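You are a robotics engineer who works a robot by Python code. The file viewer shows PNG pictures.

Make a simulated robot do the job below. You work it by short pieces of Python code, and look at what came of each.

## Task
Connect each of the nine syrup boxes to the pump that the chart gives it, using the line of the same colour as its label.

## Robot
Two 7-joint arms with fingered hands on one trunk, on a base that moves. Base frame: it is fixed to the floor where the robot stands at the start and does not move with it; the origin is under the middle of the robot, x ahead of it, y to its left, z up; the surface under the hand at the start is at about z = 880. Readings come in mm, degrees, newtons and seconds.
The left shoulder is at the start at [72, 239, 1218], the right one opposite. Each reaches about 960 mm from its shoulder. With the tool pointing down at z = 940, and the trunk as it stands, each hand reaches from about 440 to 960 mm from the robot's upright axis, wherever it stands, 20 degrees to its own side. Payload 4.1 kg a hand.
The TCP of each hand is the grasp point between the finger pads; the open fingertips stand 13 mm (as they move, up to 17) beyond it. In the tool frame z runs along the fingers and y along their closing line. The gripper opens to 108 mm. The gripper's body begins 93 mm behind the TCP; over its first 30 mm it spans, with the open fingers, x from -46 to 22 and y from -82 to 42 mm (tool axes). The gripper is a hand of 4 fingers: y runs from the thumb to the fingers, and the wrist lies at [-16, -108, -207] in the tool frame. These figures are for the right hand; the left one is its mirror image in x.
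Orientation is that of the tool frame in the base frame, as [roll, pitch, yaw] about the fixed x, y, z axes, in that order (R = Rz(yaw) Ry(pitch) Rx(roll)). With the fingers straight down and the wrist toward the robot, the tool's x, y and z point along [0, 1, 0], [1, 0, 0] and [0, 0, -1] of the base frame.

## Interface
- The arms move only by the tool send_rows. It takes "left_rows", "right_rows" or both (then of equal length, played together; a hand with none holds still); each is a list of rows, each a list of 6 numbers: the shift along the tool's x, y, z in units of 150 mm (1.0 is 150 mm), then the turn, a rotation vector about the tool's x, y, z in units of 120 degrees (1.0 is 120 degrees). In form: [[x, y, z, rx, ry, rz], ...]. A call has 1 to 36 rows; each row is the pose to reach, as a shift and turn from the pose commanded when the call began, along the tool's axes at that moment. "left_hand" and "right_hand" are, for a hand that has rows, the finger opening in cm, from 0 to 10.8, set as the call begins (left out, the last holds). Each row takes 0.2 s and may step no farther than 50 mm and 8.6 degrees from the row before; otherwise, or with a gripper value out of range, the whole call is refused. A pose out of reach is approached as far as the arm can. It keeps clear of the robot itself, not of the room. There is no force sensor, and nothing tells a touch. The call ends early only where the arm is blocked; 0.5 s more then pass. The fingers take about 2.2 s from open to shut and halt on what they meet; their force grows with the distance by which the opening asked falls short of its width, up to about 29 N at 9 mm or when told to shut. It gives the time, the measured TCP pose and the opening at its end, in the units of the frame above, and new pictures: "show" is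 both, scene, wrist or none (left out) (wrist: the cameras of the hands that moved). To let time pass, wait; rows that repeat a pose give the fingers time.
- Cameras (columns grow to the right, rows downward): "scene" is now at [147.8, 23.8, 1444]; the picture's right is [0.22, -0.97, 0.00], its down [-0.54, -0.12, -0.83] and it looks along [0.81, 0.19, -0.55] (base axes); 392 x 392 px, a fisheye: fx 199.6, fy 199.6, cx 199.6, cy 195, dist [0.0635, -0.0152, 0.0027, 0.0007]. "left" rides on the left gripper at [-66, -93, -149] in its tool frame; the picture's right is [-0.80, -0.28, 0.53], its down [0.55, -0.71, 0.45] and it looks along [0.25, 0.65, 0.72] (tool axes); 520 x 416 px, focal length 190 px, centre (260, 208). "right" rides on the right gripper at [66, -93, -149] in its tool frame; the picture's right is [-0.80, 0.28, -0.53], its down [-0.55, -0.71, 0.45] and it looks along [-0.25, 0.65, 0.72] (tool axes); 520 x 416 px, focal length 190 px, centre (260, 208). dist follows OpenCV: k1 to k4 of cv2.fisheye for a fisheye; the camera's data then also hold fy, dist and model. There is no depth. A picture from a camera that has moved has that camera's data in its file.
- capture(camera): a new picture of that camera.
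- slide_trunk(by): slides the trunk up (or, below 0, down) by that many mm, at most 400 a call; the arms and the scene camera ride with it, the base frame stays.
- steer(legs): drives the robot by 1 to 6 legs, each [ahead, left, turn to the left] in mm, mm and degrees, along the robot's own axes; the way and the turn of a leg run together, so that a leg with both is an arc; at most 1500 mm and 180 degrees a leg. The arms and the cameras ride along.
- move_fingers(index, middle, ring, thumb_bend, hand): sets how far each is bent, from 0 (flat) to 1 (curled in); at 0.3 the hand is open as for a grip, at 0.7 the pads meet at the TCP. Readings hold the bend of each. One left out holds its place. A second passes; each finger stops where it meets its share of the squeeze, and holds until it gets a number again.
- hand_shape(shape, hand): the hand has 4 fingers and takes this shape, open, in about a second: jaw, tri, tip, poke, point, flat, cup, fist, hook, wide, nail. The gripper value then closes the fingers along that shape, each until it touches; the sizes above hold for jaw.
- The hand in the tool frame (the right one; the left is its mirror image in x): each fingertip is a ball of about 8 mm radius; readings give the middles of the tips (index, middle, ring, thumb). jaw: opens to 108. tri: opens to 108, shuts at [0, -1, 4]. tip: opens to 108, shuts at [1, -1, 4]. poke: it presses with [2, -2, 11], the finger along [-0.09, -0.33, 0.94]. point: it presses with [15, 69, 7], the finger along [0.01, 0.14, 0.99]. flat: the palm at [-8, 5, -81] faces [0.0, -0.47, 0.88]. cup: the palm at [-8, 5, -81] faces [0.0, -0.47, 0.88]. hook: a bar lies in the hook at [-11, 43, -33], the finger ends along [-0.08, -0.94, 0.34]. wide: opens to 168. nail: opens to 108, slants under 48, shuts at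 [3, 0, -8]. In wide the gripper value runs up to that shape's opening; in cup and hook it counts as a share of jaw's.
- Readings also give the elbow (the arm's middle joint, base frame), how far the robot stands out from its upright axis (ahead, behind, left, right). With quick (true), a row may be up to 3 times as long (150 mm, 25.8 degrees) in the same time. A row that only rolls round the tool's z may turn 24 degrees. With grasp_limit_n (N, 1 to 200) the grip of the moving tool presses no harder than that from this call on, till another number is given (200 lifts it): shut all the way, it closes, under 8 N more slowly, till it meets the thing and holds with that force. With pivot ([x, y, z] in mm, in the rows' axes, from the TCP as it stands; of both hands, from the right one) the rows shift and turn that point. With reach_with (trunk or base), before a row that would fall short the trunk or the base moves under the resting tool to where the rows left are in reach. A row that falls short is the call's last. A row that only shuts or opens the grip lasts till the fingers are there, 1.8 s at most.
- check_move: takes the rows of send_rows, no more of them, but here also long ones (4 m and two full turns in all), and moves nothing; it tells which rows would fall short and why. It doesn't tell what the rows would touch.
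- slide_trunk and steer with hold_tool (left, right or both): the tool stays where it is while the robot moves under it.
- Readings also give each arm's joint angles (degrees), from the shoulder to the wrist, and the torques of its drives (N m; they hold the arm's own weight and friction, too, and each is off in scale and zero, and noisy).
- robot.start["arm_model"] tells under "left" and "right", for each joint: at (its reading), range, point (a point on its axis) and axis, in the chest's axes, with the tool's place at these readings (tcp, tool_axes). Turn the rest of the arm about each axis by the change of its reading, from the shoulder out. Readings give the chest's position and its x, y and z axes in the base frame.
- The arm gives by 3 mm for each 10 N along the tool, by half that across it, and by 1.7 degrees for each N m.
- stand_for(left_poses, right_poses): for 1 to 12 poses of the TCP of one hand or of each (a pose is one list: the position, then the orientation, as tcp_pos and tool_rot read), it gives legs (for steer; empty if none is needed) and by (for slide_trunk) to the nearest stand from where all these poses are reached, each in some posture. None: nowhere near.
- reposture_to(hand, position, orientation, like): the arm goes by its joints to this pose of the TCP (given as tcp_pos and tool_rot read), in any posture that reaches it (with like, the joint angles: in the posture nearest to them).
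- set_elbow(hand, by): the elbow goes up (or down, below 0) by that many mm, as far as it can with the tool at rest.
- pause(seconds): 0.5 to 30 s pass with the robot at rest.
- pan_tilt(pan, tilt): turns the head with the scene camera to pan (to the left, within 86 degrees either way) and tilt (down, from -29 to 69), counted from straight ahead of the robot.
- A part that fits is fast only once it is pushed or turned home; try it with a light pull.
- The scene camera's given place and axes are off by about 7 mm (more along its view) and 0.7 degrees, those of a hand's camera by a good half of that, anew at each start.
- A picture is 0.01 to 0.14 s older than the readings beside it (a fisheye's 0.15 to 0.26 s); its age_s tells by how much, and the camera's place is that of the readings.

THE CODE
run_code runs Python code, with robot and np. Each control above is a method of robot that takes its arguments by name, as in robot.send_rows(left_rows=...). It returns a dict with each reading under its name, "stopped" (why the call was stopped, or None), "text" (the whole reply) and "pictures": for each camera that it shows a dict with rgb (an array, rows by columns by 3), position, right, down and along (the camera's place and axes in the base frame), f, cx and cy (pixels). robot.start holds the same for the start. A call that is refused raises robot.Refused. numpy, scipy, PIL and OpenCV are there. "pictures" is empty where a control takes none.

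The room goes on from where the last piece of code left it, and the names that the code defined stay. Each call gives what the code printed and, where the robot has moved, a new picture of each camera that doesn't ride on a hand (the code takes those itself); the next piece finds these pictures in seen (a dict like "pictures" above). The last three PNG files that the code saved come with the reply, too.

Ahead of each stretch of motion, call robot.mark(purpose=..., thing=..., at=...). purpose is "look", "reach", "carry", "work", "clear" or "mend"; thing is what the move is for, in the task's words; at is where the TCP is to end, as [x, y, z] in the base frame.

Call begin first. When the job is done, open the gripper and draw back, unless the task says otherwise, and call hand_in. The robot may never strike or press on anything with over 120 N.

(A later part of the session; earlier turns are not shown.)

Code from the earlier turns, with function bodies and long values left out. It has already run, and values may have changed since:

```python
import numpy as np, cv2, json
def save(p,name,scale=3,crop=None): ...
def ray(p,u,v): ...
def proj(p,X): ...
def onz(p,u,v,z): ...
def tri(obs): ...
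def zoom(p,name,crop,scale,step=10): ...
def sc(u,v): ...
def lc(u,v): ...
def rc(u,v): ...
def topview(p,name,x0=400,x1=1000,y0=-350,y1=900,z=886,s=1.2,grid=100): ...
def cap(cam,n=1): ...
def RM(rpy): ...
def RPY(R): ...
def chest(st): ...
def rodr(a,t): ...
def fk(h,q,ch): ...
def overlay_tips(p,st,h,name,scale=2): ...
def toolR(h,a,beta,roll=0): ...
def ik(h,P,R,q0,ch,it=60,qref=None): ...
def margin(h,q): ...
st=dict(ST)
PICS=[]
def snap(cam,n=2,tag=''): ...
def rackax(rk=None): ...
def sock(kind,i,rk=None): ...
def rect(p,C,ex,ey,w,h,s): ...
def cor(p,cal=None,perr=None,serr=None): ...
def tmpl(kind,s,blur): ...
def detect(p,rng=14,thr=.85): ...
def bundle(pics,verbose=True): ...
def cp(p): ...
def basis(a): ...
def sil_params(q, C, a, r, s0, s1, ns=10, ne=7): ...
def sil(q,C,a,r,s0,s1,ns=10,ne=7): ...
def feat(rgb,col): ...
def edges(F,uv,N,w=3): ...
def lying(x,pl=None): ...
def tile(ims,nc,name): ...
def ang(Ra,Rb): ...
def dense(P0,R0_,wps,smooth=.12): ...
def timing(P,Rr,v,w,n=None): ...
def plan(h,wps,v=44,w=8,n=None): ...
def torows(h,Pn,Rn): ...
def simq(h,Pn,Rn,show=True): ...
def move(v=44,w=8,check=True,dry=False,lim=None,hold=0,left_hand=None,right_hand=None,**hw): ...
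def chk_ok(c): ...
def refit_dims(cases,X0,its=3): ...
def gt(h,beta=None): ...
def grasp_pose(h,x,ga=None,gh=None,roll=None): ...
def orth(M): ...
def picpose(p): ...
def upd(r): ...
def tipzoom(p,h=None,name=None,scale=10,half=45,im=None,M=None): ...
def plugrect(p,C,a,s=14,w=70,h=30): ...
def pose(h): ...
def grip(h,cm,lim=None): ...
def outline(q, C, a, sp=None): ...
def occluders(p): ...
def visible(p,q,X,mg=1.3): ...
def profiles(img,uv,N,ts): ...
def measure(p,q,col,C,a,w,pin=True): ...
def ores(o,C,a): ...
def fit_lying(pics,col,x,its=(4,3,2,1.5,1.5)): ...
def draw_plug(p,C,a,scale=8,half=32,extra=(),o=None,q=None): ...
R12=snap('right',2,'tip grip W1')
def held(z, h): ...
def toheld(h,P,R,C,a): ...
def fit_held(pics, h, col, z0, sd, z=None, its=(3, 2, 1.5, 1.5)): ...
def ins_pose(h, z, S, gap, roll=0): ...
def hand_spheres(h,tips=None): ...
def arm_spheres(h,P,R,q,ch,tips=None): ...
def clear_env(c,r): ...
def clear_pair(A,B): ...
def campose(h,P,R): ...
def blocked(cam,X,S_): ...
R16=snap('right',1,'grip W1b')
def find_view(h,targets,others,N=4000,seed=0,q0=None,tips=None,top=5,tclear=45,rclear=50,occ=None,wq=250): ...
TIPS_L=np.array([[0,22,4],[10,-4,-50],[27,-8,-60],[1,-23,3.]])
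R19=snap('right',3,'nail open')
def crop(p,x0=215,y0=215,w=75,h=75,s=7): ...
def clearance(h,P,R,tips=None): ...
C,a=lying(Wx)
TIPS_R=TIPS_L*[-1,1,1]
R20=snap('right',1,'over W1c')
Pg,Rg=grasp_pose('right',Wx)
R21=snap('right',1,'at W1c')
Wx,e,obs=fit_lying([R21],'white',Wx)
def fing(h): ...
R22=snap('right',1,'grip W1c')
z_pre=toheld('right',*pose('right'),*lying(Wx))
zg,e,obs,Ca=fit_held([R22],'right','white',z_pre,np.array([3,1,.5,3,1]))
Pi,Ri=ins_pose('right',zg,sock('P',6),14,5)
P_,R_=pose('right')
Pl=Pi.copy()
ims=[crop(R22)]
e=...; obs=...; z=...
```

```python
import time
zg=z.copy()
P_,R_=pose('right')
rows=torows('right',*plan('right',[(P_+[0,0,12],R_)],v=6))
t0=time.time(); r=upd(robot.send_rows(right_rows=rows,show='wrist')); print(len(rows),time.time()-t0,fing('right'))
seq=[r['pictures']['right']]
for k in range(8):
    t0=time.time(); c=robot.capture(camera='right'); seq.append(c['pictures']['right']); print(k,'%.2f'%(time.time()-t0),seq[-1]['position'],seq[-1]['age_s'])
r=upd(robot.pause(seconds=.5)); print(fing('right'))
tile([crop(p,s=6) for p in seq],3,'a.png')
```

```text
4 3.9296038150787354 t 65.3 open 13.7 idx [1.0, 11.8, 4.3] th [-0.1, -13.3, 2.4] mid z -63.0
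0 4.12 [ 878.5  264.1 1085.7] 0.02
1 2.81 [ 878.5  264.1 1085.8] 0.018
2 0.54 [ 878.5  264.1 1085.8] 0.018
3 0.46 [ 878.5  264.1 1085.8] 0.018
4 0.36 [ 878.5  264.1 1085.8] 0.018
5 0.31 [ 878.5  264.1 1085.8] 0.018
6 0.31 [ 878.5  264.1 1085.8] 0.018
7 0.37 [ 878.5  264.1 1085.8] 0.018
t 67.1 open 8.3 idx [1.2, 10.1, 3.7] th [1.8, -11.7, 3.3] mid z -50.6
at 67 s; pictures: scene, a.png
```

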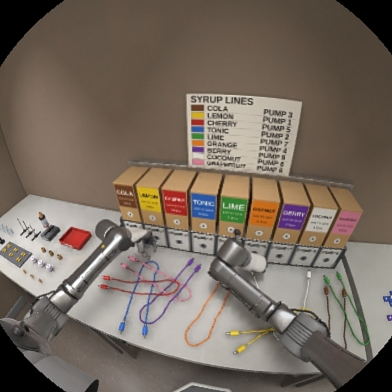

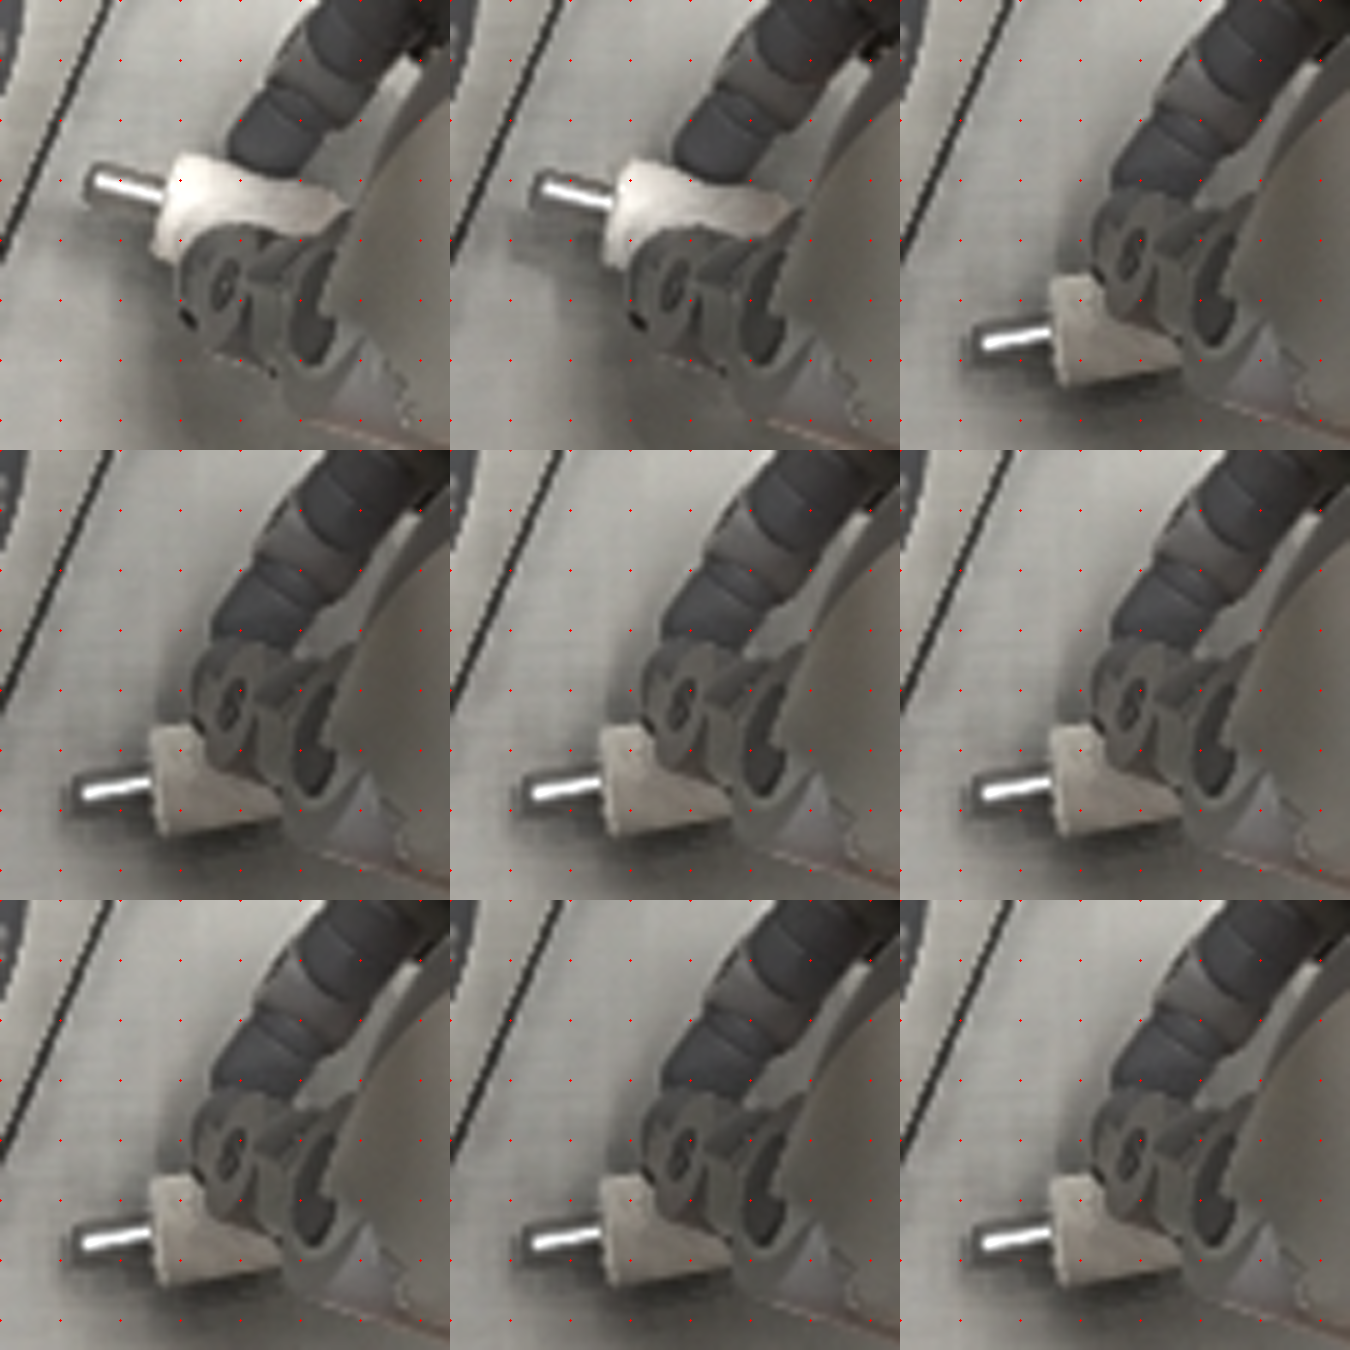

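```python
lif=[p for p in PICS if p['tag']=='lifted'][-3:]
for p in lif: print(p['position'],p['age_s'],picpose(p)[0],{k:np.round(v[0],2).tolist() for k,v in detect(p).items()})
a_=lif[0]['rgb'].astype(float); b_=lif[1]['rgb'].astype(float); a_*=b_.mean()/a_.mean()
save(np.clip(128+(a_-b_)*2,0,255).astype(np.uint8),'a.png',2)
tile([crop(lif[0],200,150,170,170,4),crop(lif[1],200,150,170,170,4)],2,'b.png')
tile([crop(p,225,222,50,50,9) for p in [R22,lif[2],seq[0],seq[1],R16,R12]],3,'c.png')
```

```text
[ 877.2  265.2 1071.8] 0.033 [893.33 186.26 902.35] {('P', 6): [210.29, 217.24], ('P', 7): [248.59, 142.33], ('P', 8): [269.49, 101.41]}
[ 877.2  265.3 1071.8] 0.02 [893.35 186.38 902.34] {('P', 6): [210.36, 217.17], ('P', 7): [248.65, 142.29], ('P', 8): [269.55, 101.35]}
[ 877.2  265.2 1071.8] 0.045 [893.35 186.28 902.34] {('P', 6): [210.35, 217.18], ('P', 7): [248.64, 142.28], ('P', 8): [269.54, 101.36]}
at 67 s; pictures: a.png, b.png, c.png
```

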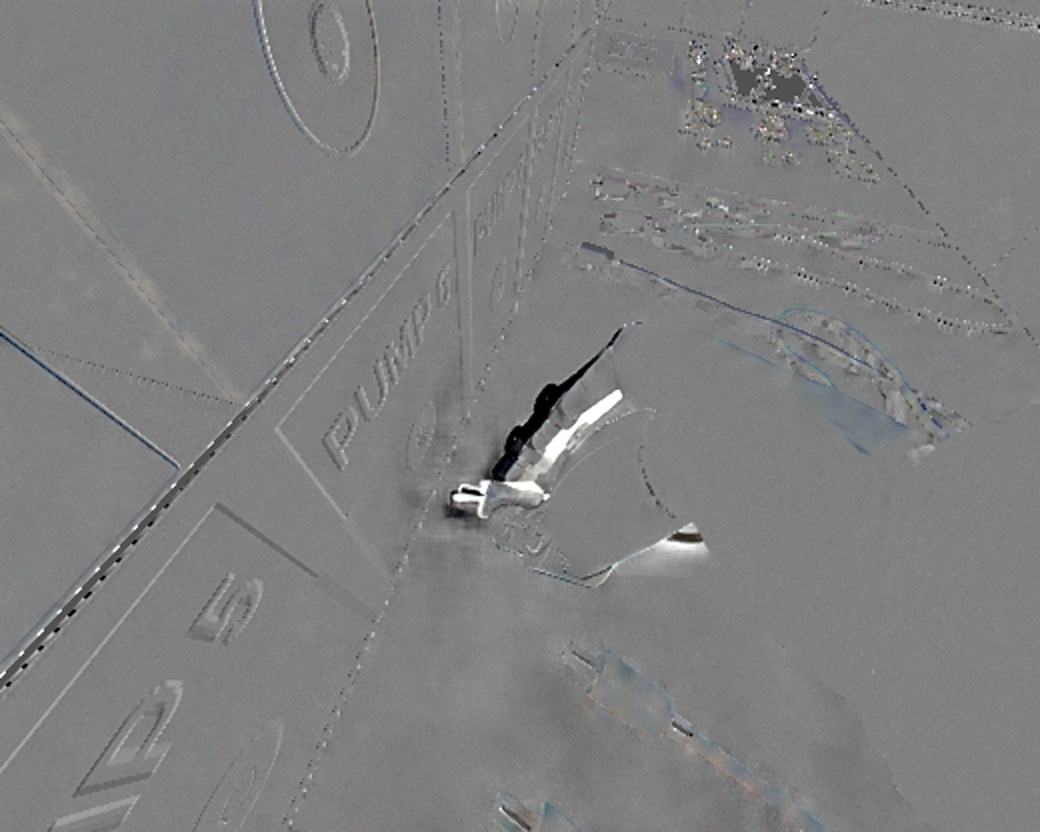

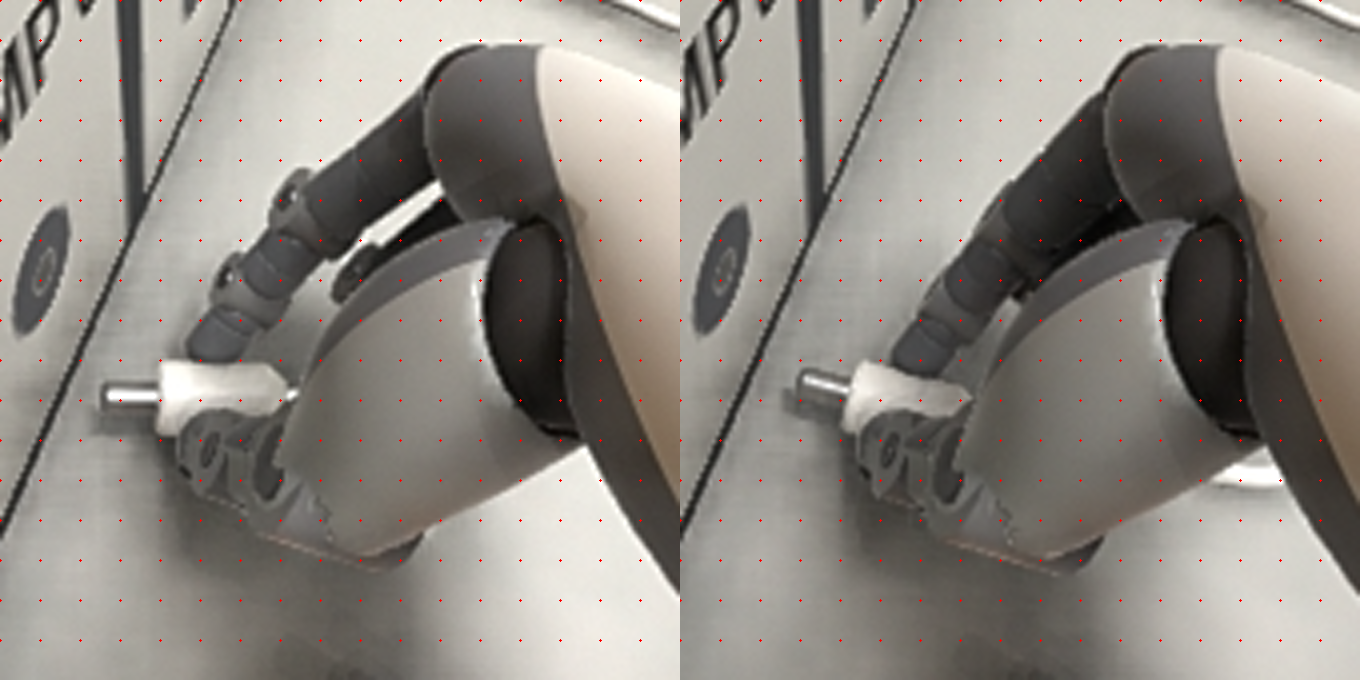

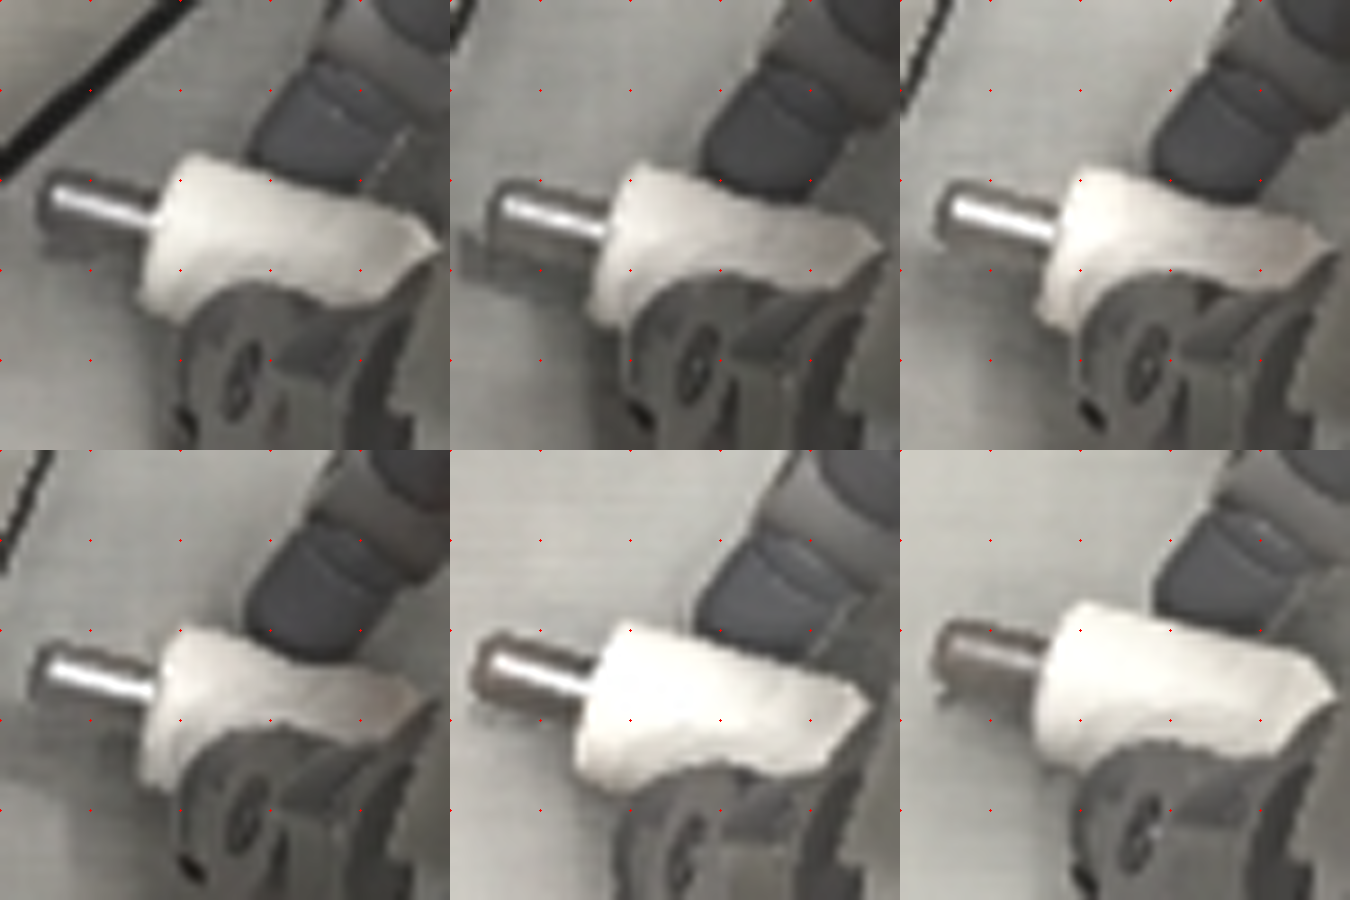

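```python
t0=time.time(); r=upd(robot.pause(seconds=1.0)); print('wall',time.time()-t0)
R23=snap('right',1,'dropped'); detect(R23)
g=onz(cor(R23),215+1095/6-150,215+1245/6-150,889); print(g)
Wx,e,obs=fit_lying([R23],'white',[g[0],g[1],32]); print(Wx,e)
GH=-3.9; GROLL=1
Pg,Rg=grasp_pose('right',Wx); C,a=lying(Wx); print(Pg,pose('right')[0],clearance('right',Pg,Rg,TIPS_R))
r=move(right=[(Pg+[0,0,20]-a*2,Rg)],right_hand=3.0,v=8,w=5)
R24=snap('right',1,'over W1d'); detect(R24)
Wx,e,obs=fit_lying([R24],'white',Wx); print(Wx,e)
Pg,Rg=grasp_pose('right',Wx)
r=move(right=[(Pg,Rg)],v=10); print(st['right_joint torques'],fing('right'))
R25=snap('right',1,'at W1d')
Wx,e,obs=fit_lying([R25],'white',Wx); print(Wx,e,'in tool',toheld('right',*pose('right'),*lying(Wx)))
tile([draw_plug(o['p'],*lying(Wx),9,36,o=o) for o in obs],2,'a.png')
```

```text
wall 1.1372778415679932
[897.89 204.22 889.  ]
[897.71 199.13  35.07] 0.335308830152736
[894.64 196.89 893.1 ] [894.54 186.66 915.64] (np.float64(22.8), np.float64(1.2))
right at [893.05 193.62 913.96] off [ 0.04 -2.12  0.86] 0.3 deg open 28.6 q [ 36  13 -56  78  -8 -88 132] elbow z 1087.9
[895.73 197.01  34.27] 0.19533929835363423
right at [893.29 196.24 893.7 ] off [0.67 1.43 0.6 ] 0.2 deg open 29.0 q [ 35  12 -56  75  -8 -85 134] elbow z 1087.2
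[13.11, -0.98, 2.45, 3.37, -0.63, -0.16, -0.04] t 71.1 open 29.0 idx [-0.1, 21.2, 4.2] th [-0.5, -23.1, 3.0] mid z -50.6
[895.64 198.27  33.51] 0.22580729723384338 in tool [ 3.08 -0.26 -4.51  0.98 -0.04]
at 71 s; pictures: scene, a.png
```

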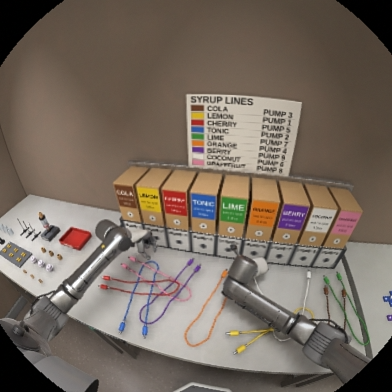

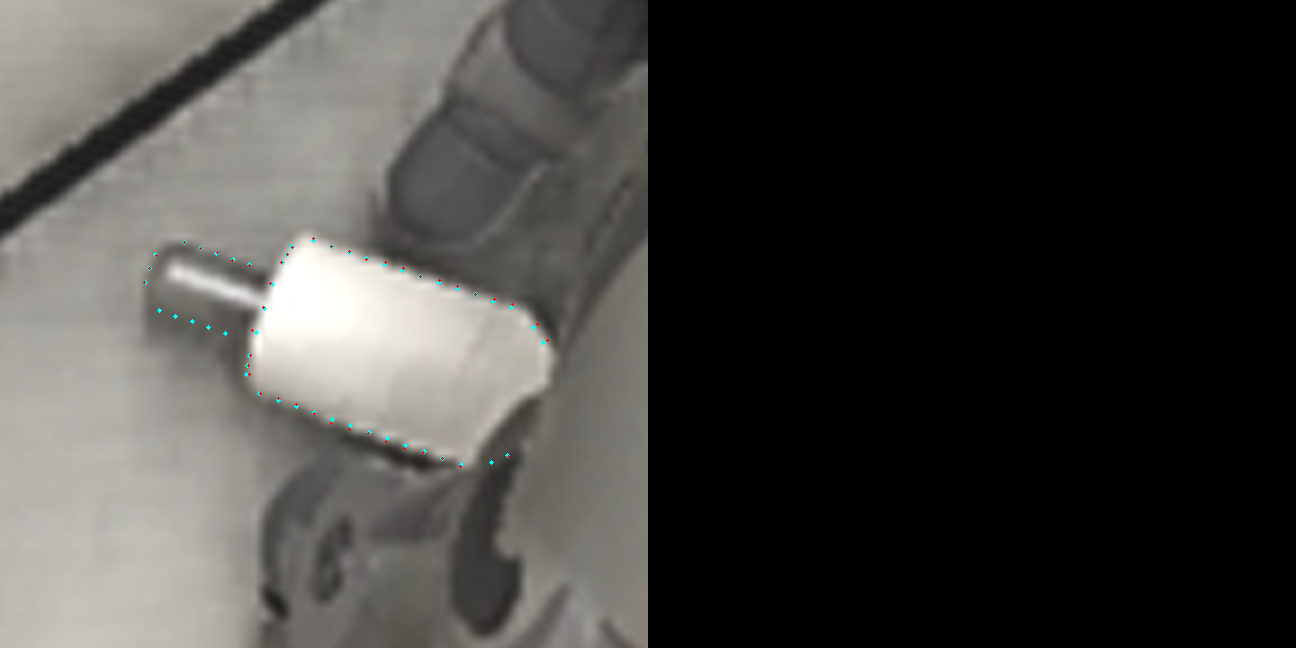

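```python
P_,R_=pose('right')
r=upd(robot.send_rows(right_rows=torows('right',[P_-[0,0,.6]]*7,[R_]*7),right_hand=1.3)); print(pose('right')[0],fing('right'))
R26=snap('right',1,'grip W1d')
z_pre=toheld('right',*pose('right'),*lying(Wx)); print('as it lay',z_pre)
zg,e,obs,Ca=fit_held([R26],'right','white',z_pre,np.array([3,1,.5,3,1])); print('gripped',zg,e)
P_,R_=pose('right')
rows=torows('right',*plan('right',[(P_+[0,0,10],R_)],v=6))
r=upd(robot.send_rows(right_rows=rows,show='wrist')); print(fing('right'))
seq=[r['pictures']['right']]
for k in range(4):
    t0=time.time(); c=robot.capture(camera='right'); seq.append(c['pictures']['right']); print(k,'%.2f'%(time.time()-t0),seq[-1]['position'],seq[-1]['age_s'])
tile([crop(p,225,222,50,50,9) for p in [R26]+seq],3,'a.png')
```

```text
[893.15 196.74 893.29] t 73.0 open 13.8 idx [0.9, 13.1, 4.1] th [-1.0, -15.6, 3.7] mid z -60.5
as it lay [ 2.92  0.23 -4.09  1.   -0.02]
gripped [ 3.12 -0.7  -4.17 -1.   -0.55] 0.14026340301278095
t 74.0 open 14.5 idx [1.0, 13.7, 4.3] th [-1.0, -15.6, 3.7] mid z -58.9
0 0.53 [ 834.8  264.7 1066.1] 0.022
1 0.46 [ 834.8  264.7 1066.1] 0.022
2 0.49 [ 834.8  264.7 1066.1] 0.022
3 0.92 [ 834.8  264.7 1066.1] 0.022
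at 74 s; pictures: scene, a.png
```

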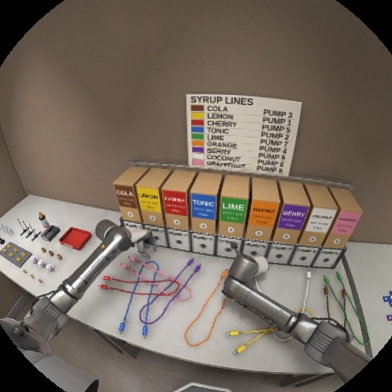

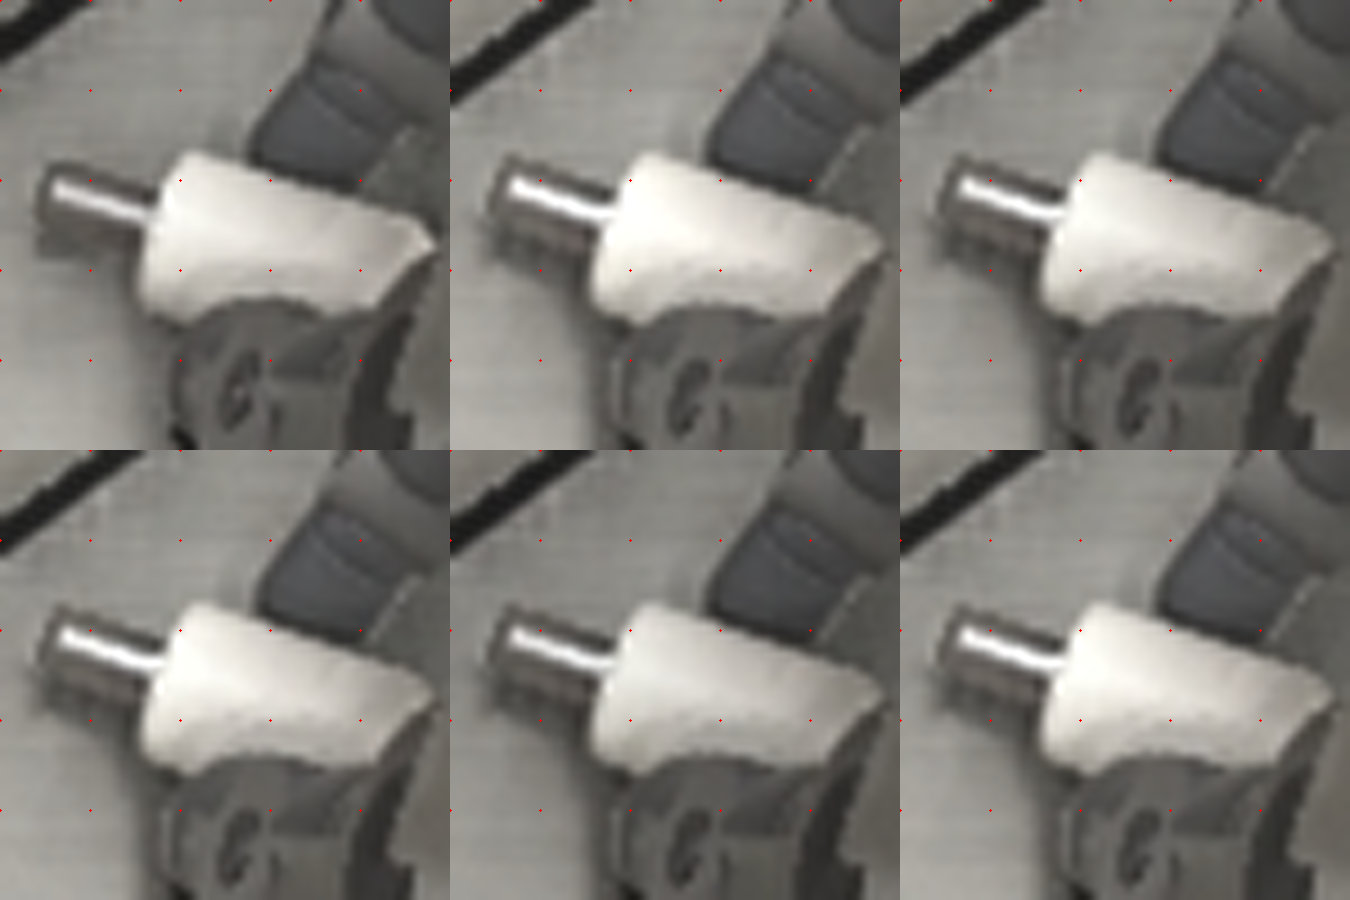

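```python
p=snap('right',1,'lifted'); zg,e,obs,Ca=fit_held([p],'right','white',zg,np.array([3,.5,.7,1,3])); print(zg,e)
robot.mark(purpose='carry',thing='white coconut line to pump 6',at=ins_pose('right',zg,sock('P',6),-14,8)[0].tolist())
Pi,Ri=ins_pose('right',zg,sock('P',6),10,8)
r=move(right=[(Pi,Ri)],v=10,w=4.5); print(fing('right'))
t0=time.time(); R27=snap('right',1,'before P6'); L9=snap('left',1,'side P6'); print(time.time()-t0)
detect(R27);detect(L9)
z1,e,obs,Ca=fit_held([R27],'right','white',zg,np.array([3,.7,1,1.5,4])); print('own',z1,e)
tile([draw_plug(R27,*Ca,10,40,o=obs[0],q=obs[0]['q'],extra=[sock('P',6)]),draw_plug(L9,*Ca,10,40,q=cor(L9),extra=[sock('P',6)])],2,'a.png')
p=snap('right',1,'check'); tile([crop(R27),crop(p)],2,'b.png')
```

```text
[ 2.69 -0.82 -4.29 -0.58  0.82] 0.1397611287024987
right at [900.07 186.85 943.01] off [ 0.06  0.35 -0.47] 0.2 deg open 12.9 q [  40    4  -45   70   -5 -103  147] elbow z 1102.3
t 76.2 open 12.9 idx [2.0, 11.3, 4.4] th [-1.2, -13.9, 2.6] mid z -57.0
1.7601280212402344
own [ 2.43 -1.94 -5.38 -0.07  2.99] 0.24661108317005004
at 77 s; pictures: scene, a.png, b.png
```

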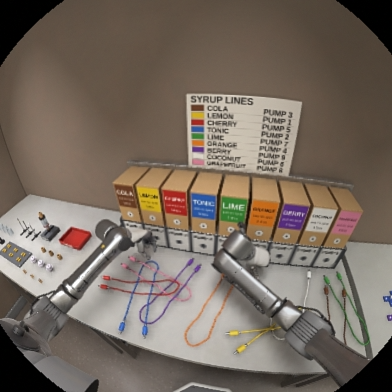

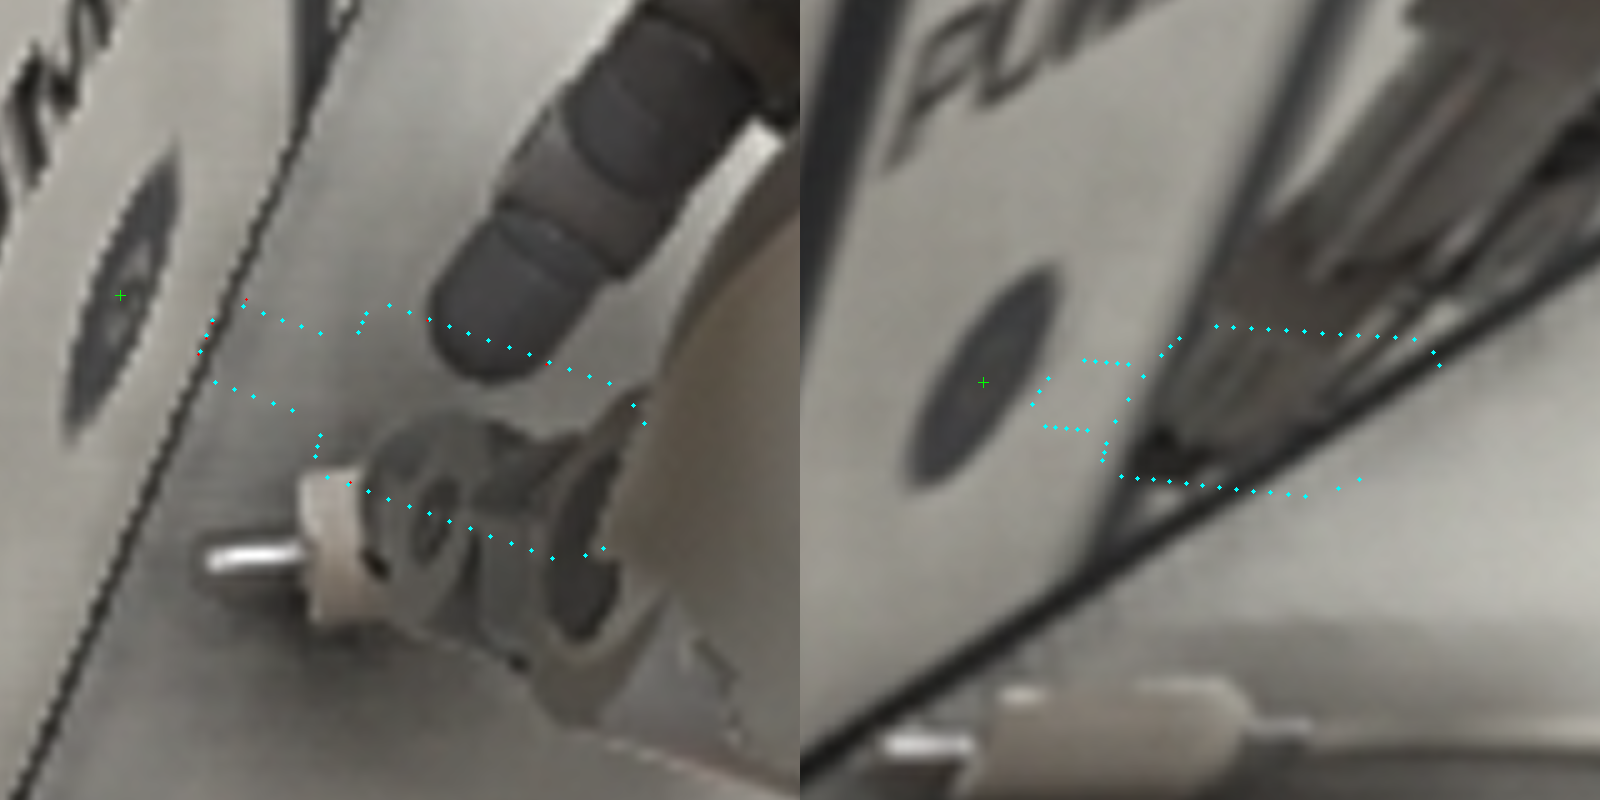

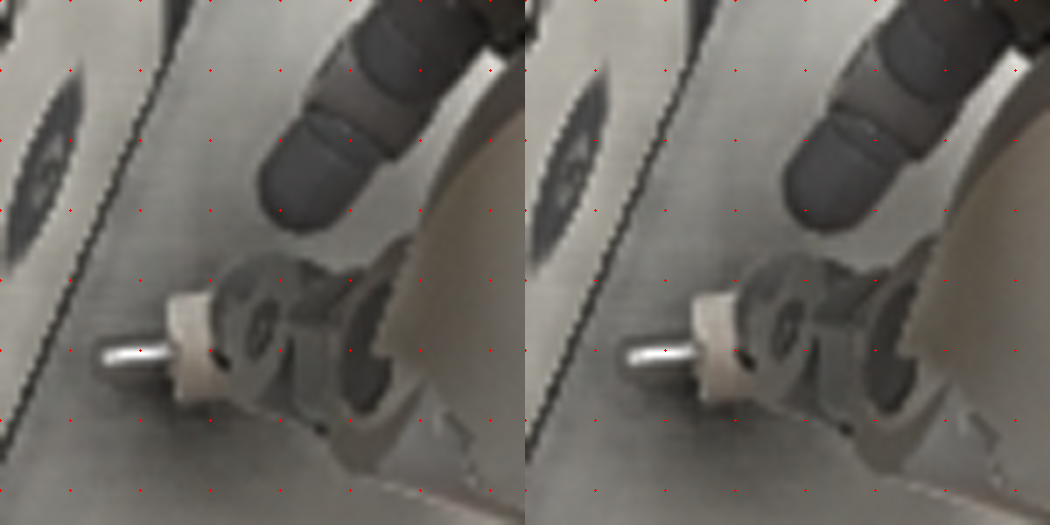

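```python
g=onz(cor(R27),215+225/7,215+340/7,889); print(g)
Wx,e,obs=fit_lying([R27],'white',[g[0],g[1],30]); print(Wx,e)
robot.mark(purpose='mend',thing='white coconut line, dropped connector',at=[Wx[0],Wx[1],882])
BETA=29.; GA=-0.6; GH=8.9+0.5; GROLL=0
r=upd(robot.hand_shape(shape='nail',hand='right'))
Pg,Rg=grasp_pose('right',Wx); C,a=lying(Wx); print(Pg)
r=move(right=[(Pg+[0,0,24]-a*2,Rg)],right_hand=2.8,v=8,w=3.5,hold=1)
R28=snap('right',1,'over W1e'); detect(R28); L10=snap('left',1,'nail side')
Wx,e,obs=fit_lying([R28],'white',Wx); print(Wx,e,fing('right'))
tile([draw_plug(o['p'],*lying(Wx),9,36,o=o) for o in obs],2,'a.png'); zoom(L10,'b.png',(420,0,520,120),8); save(R28,'c.png',2)
```

```text
[909.61 189.95 889.  ]
[906.91 187.88  34.41] 0.21101416458081082
[907.4  188.22 879.8 ]
right at [906.33 187.36 903.89] off [0.57 0.27 0.09] 0.3 deg open 27.4 q [ 36  13 -57  76  -9 -84 135] elbow z 1089.3
[906.44 188.69  33.41] 0.18248575194717692 t 80.0 open 27.4 idx [1.7, 21.7, -7.0] th [0.0, -23.3, -8.6] mid z -51.7
at 80 s; pictures: scene, a.png, b.png, c.png
```

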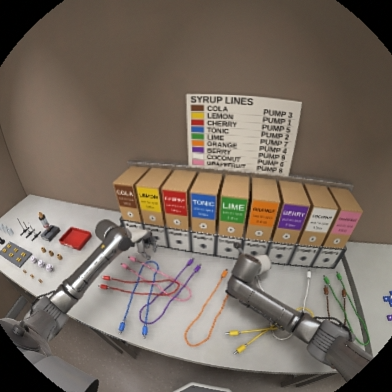

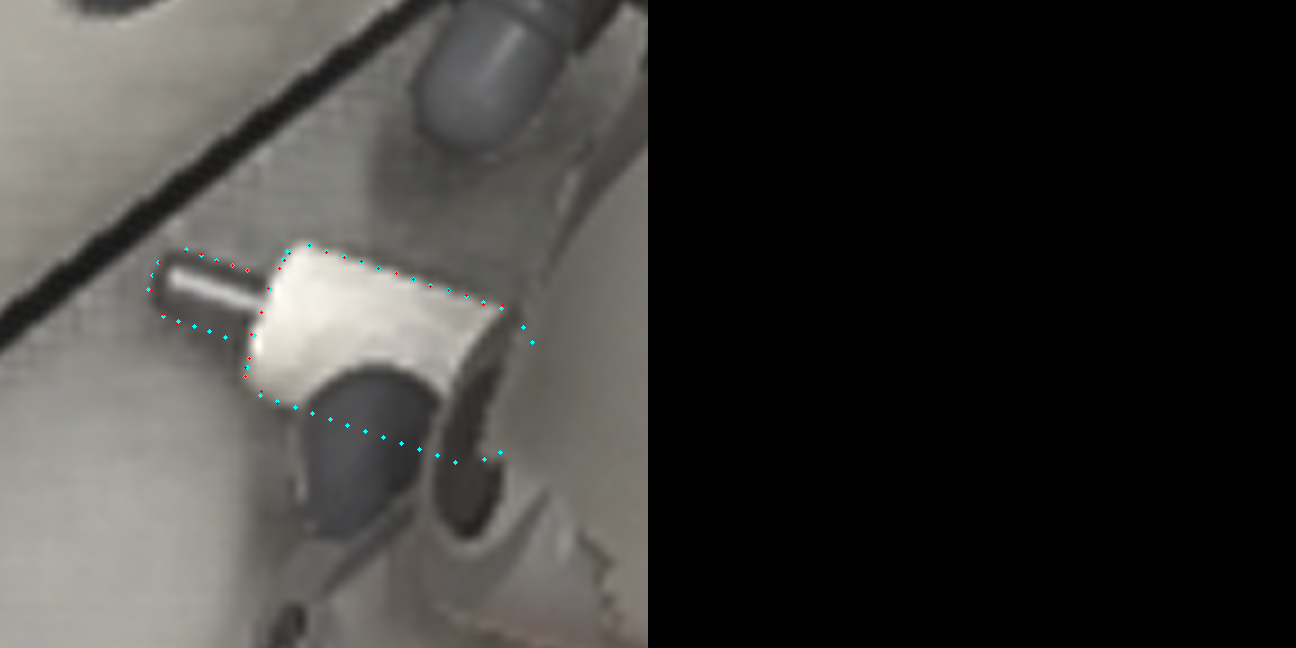

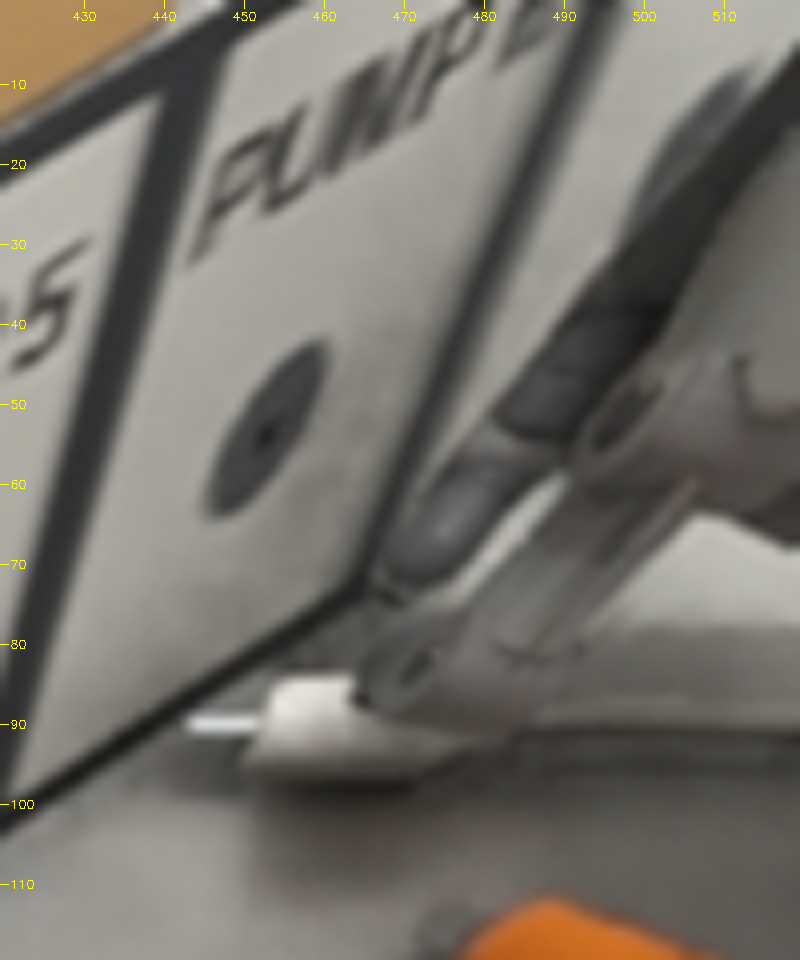

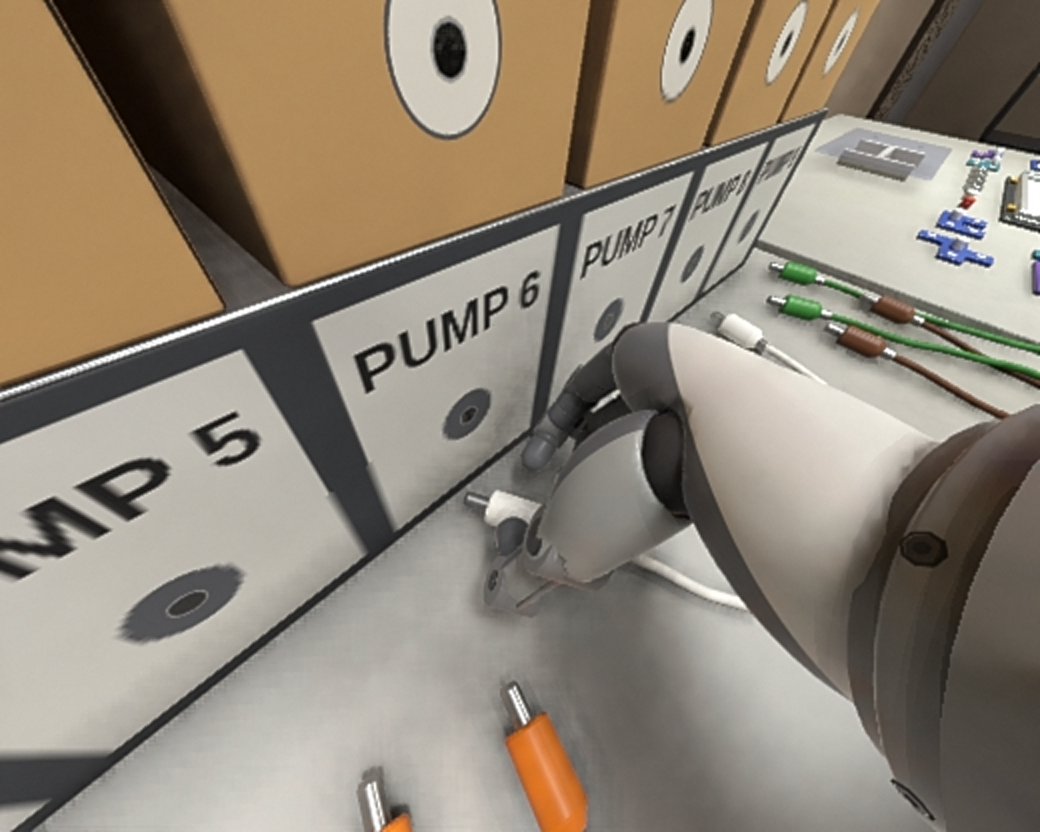

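```python
Pg,Rg=grasp_pose('right',Wx)
r=move(right=[(Pg,Rg)],v=10); print(st['right_joint torques'],fing('right'))
P_,R_=pose('right'); print([P_+R_@np.array(st['right_fingertips'][k]) for k in (0,3)])
R29=snap('right',1,'at W1e'); L11=snap('left',1,'nail side')
Wx,e,obs=fit_lying([R29],'white',Wx); print(Wx,e,'in tool',toheld('right',*pose('right'),*lying(Wx)))
tile([draw_plug(o['p'],*lying(Wx),10,40,o=o) for o in obs],1,'a.png'); zoom(L11,'b.png',(420,30,520,130),8)
```

```text
right at [905.71 189.14 880.42] off [-1.23  0.11  0.62] 0.1 deg open 27.6 q [ 36  12 -58  71 -10 -81 137] elbow z 1088.4
[12.56, 0.06, 2.87, 2.91, -0.72, -0.23, -0.05] t 81.2 open 27.6 idx [2.1, 21.0, -7.7] th [0.4, -22.2, -8.2] mid z -51.7
[array([915.72, 170.56, 888.14]), array([890.45, 205.65, 887.83])]
[905.47 188.04  33.19] 0.2541179526811849 in tool [-0.81  0.77  8.78  0.27  0.01]
at 81 s; pictures: scene, a.png, b.png
```

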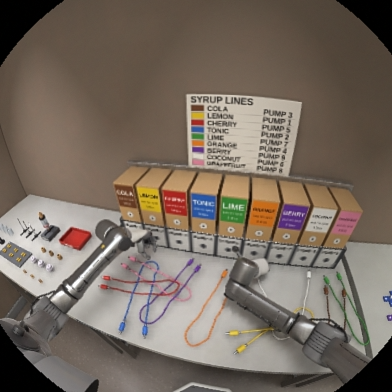

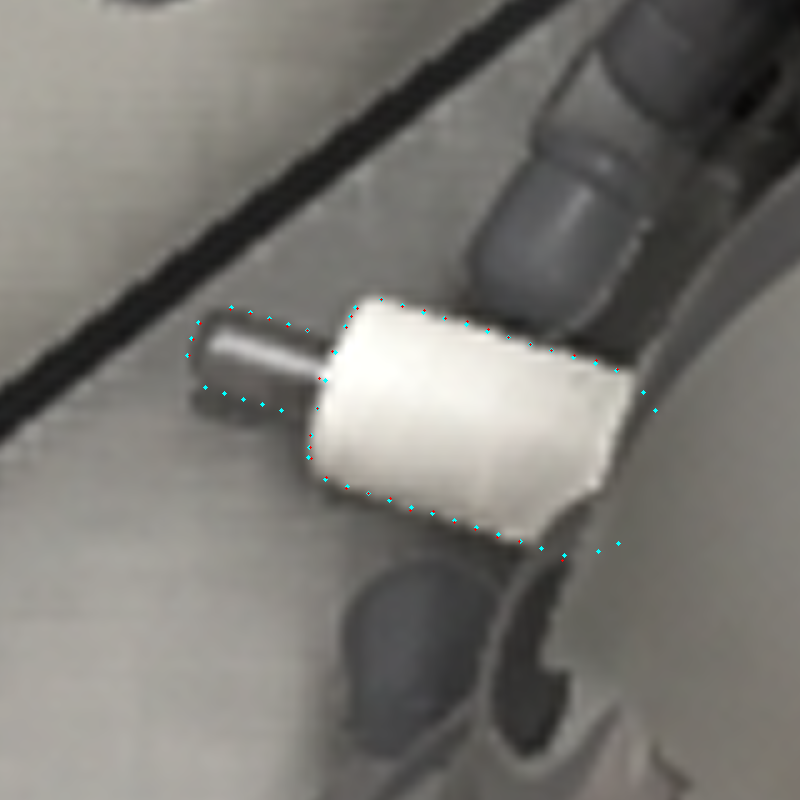

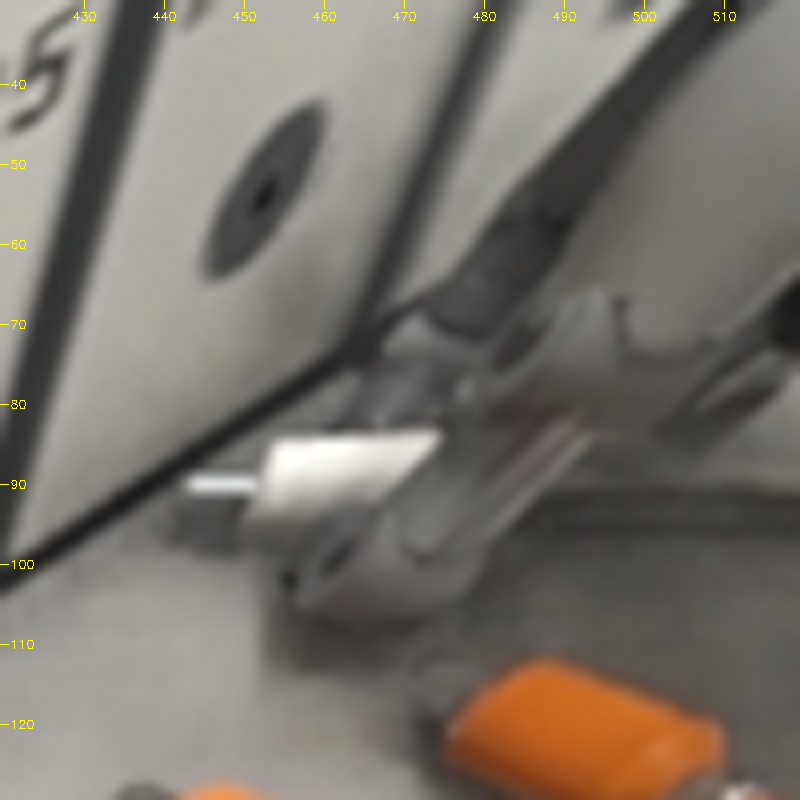

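```python
P_,R_=pose('right')
r=upd(robot.send_rows(right_rows=torows('right',[P_-[0,0,1.2]],[R_]))); print(pose('right')[0],st['right_joint torques'])
r=upd(robot.send_rows(right_rows=[[0]*6]*7,right_hand=0,grasp_limit_n=5)); print(pose('right')[0],fing('right'))
R30=snap('right',1,'grip W1e')
z_pre=toheld('right',*pose('right'),*lying(Wx)); print('as it lay',z_pre)
zg,e,obs,Ca=fit_held([R30],'right','white',z_pre,np.array([3,1,.7,3,1])); print('gripped',zg,e)
P_,R_=pose('right')
r=move(right=[(P_+[0,0,14],R_)],v=8); print(fing('right'))
p=snap('right',1,'lifted'); L12=snap('left',1,'nail side')
z,e,obs,Ca=fit_held([p],'right','white',zg,np.array([3,.5,.7,1,3])); print(z,e)
tile([crop(q_,230,218,55,55,9) for q_ in [R29,R30,p]],3,'a.png'); zoom(L12,'b.png',(420,20,520,120),8)
```

```text
[905.67 189.09 880.38] [12.65, -0.2, 2.58, 2.6, -0.58, -0.25, -0.08]
[906.05 188.86 880.49] t 83.3 open 16.7 idx [2.3, 14.1, -7.5] th [1.4, -15.8, -9.8] mid z -57.9
as it lay [-0.93  0.36  8.71  0.35 -0.03]
gripped [-0.7  -0.2   8.6  -0.76 -0.36] 0.15204725847511552
right at [905.94 188.44 893.04] off [-0.1  -0.42 -1.45] 0.2 deg open 14.9 q [ 36  12 -57  73 -10 -83 136] elbow z 1086.7
t 84.2 open 14.9 idx [1.6, 14.8, -7.1] th [1.8, -15.1, -9.1] mid z -59.0
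[-0.46 -0.54  8.46 -0.8   1.95] 0.2460283819813742
at 84 s; pictures: scene, a.png, b.png
```

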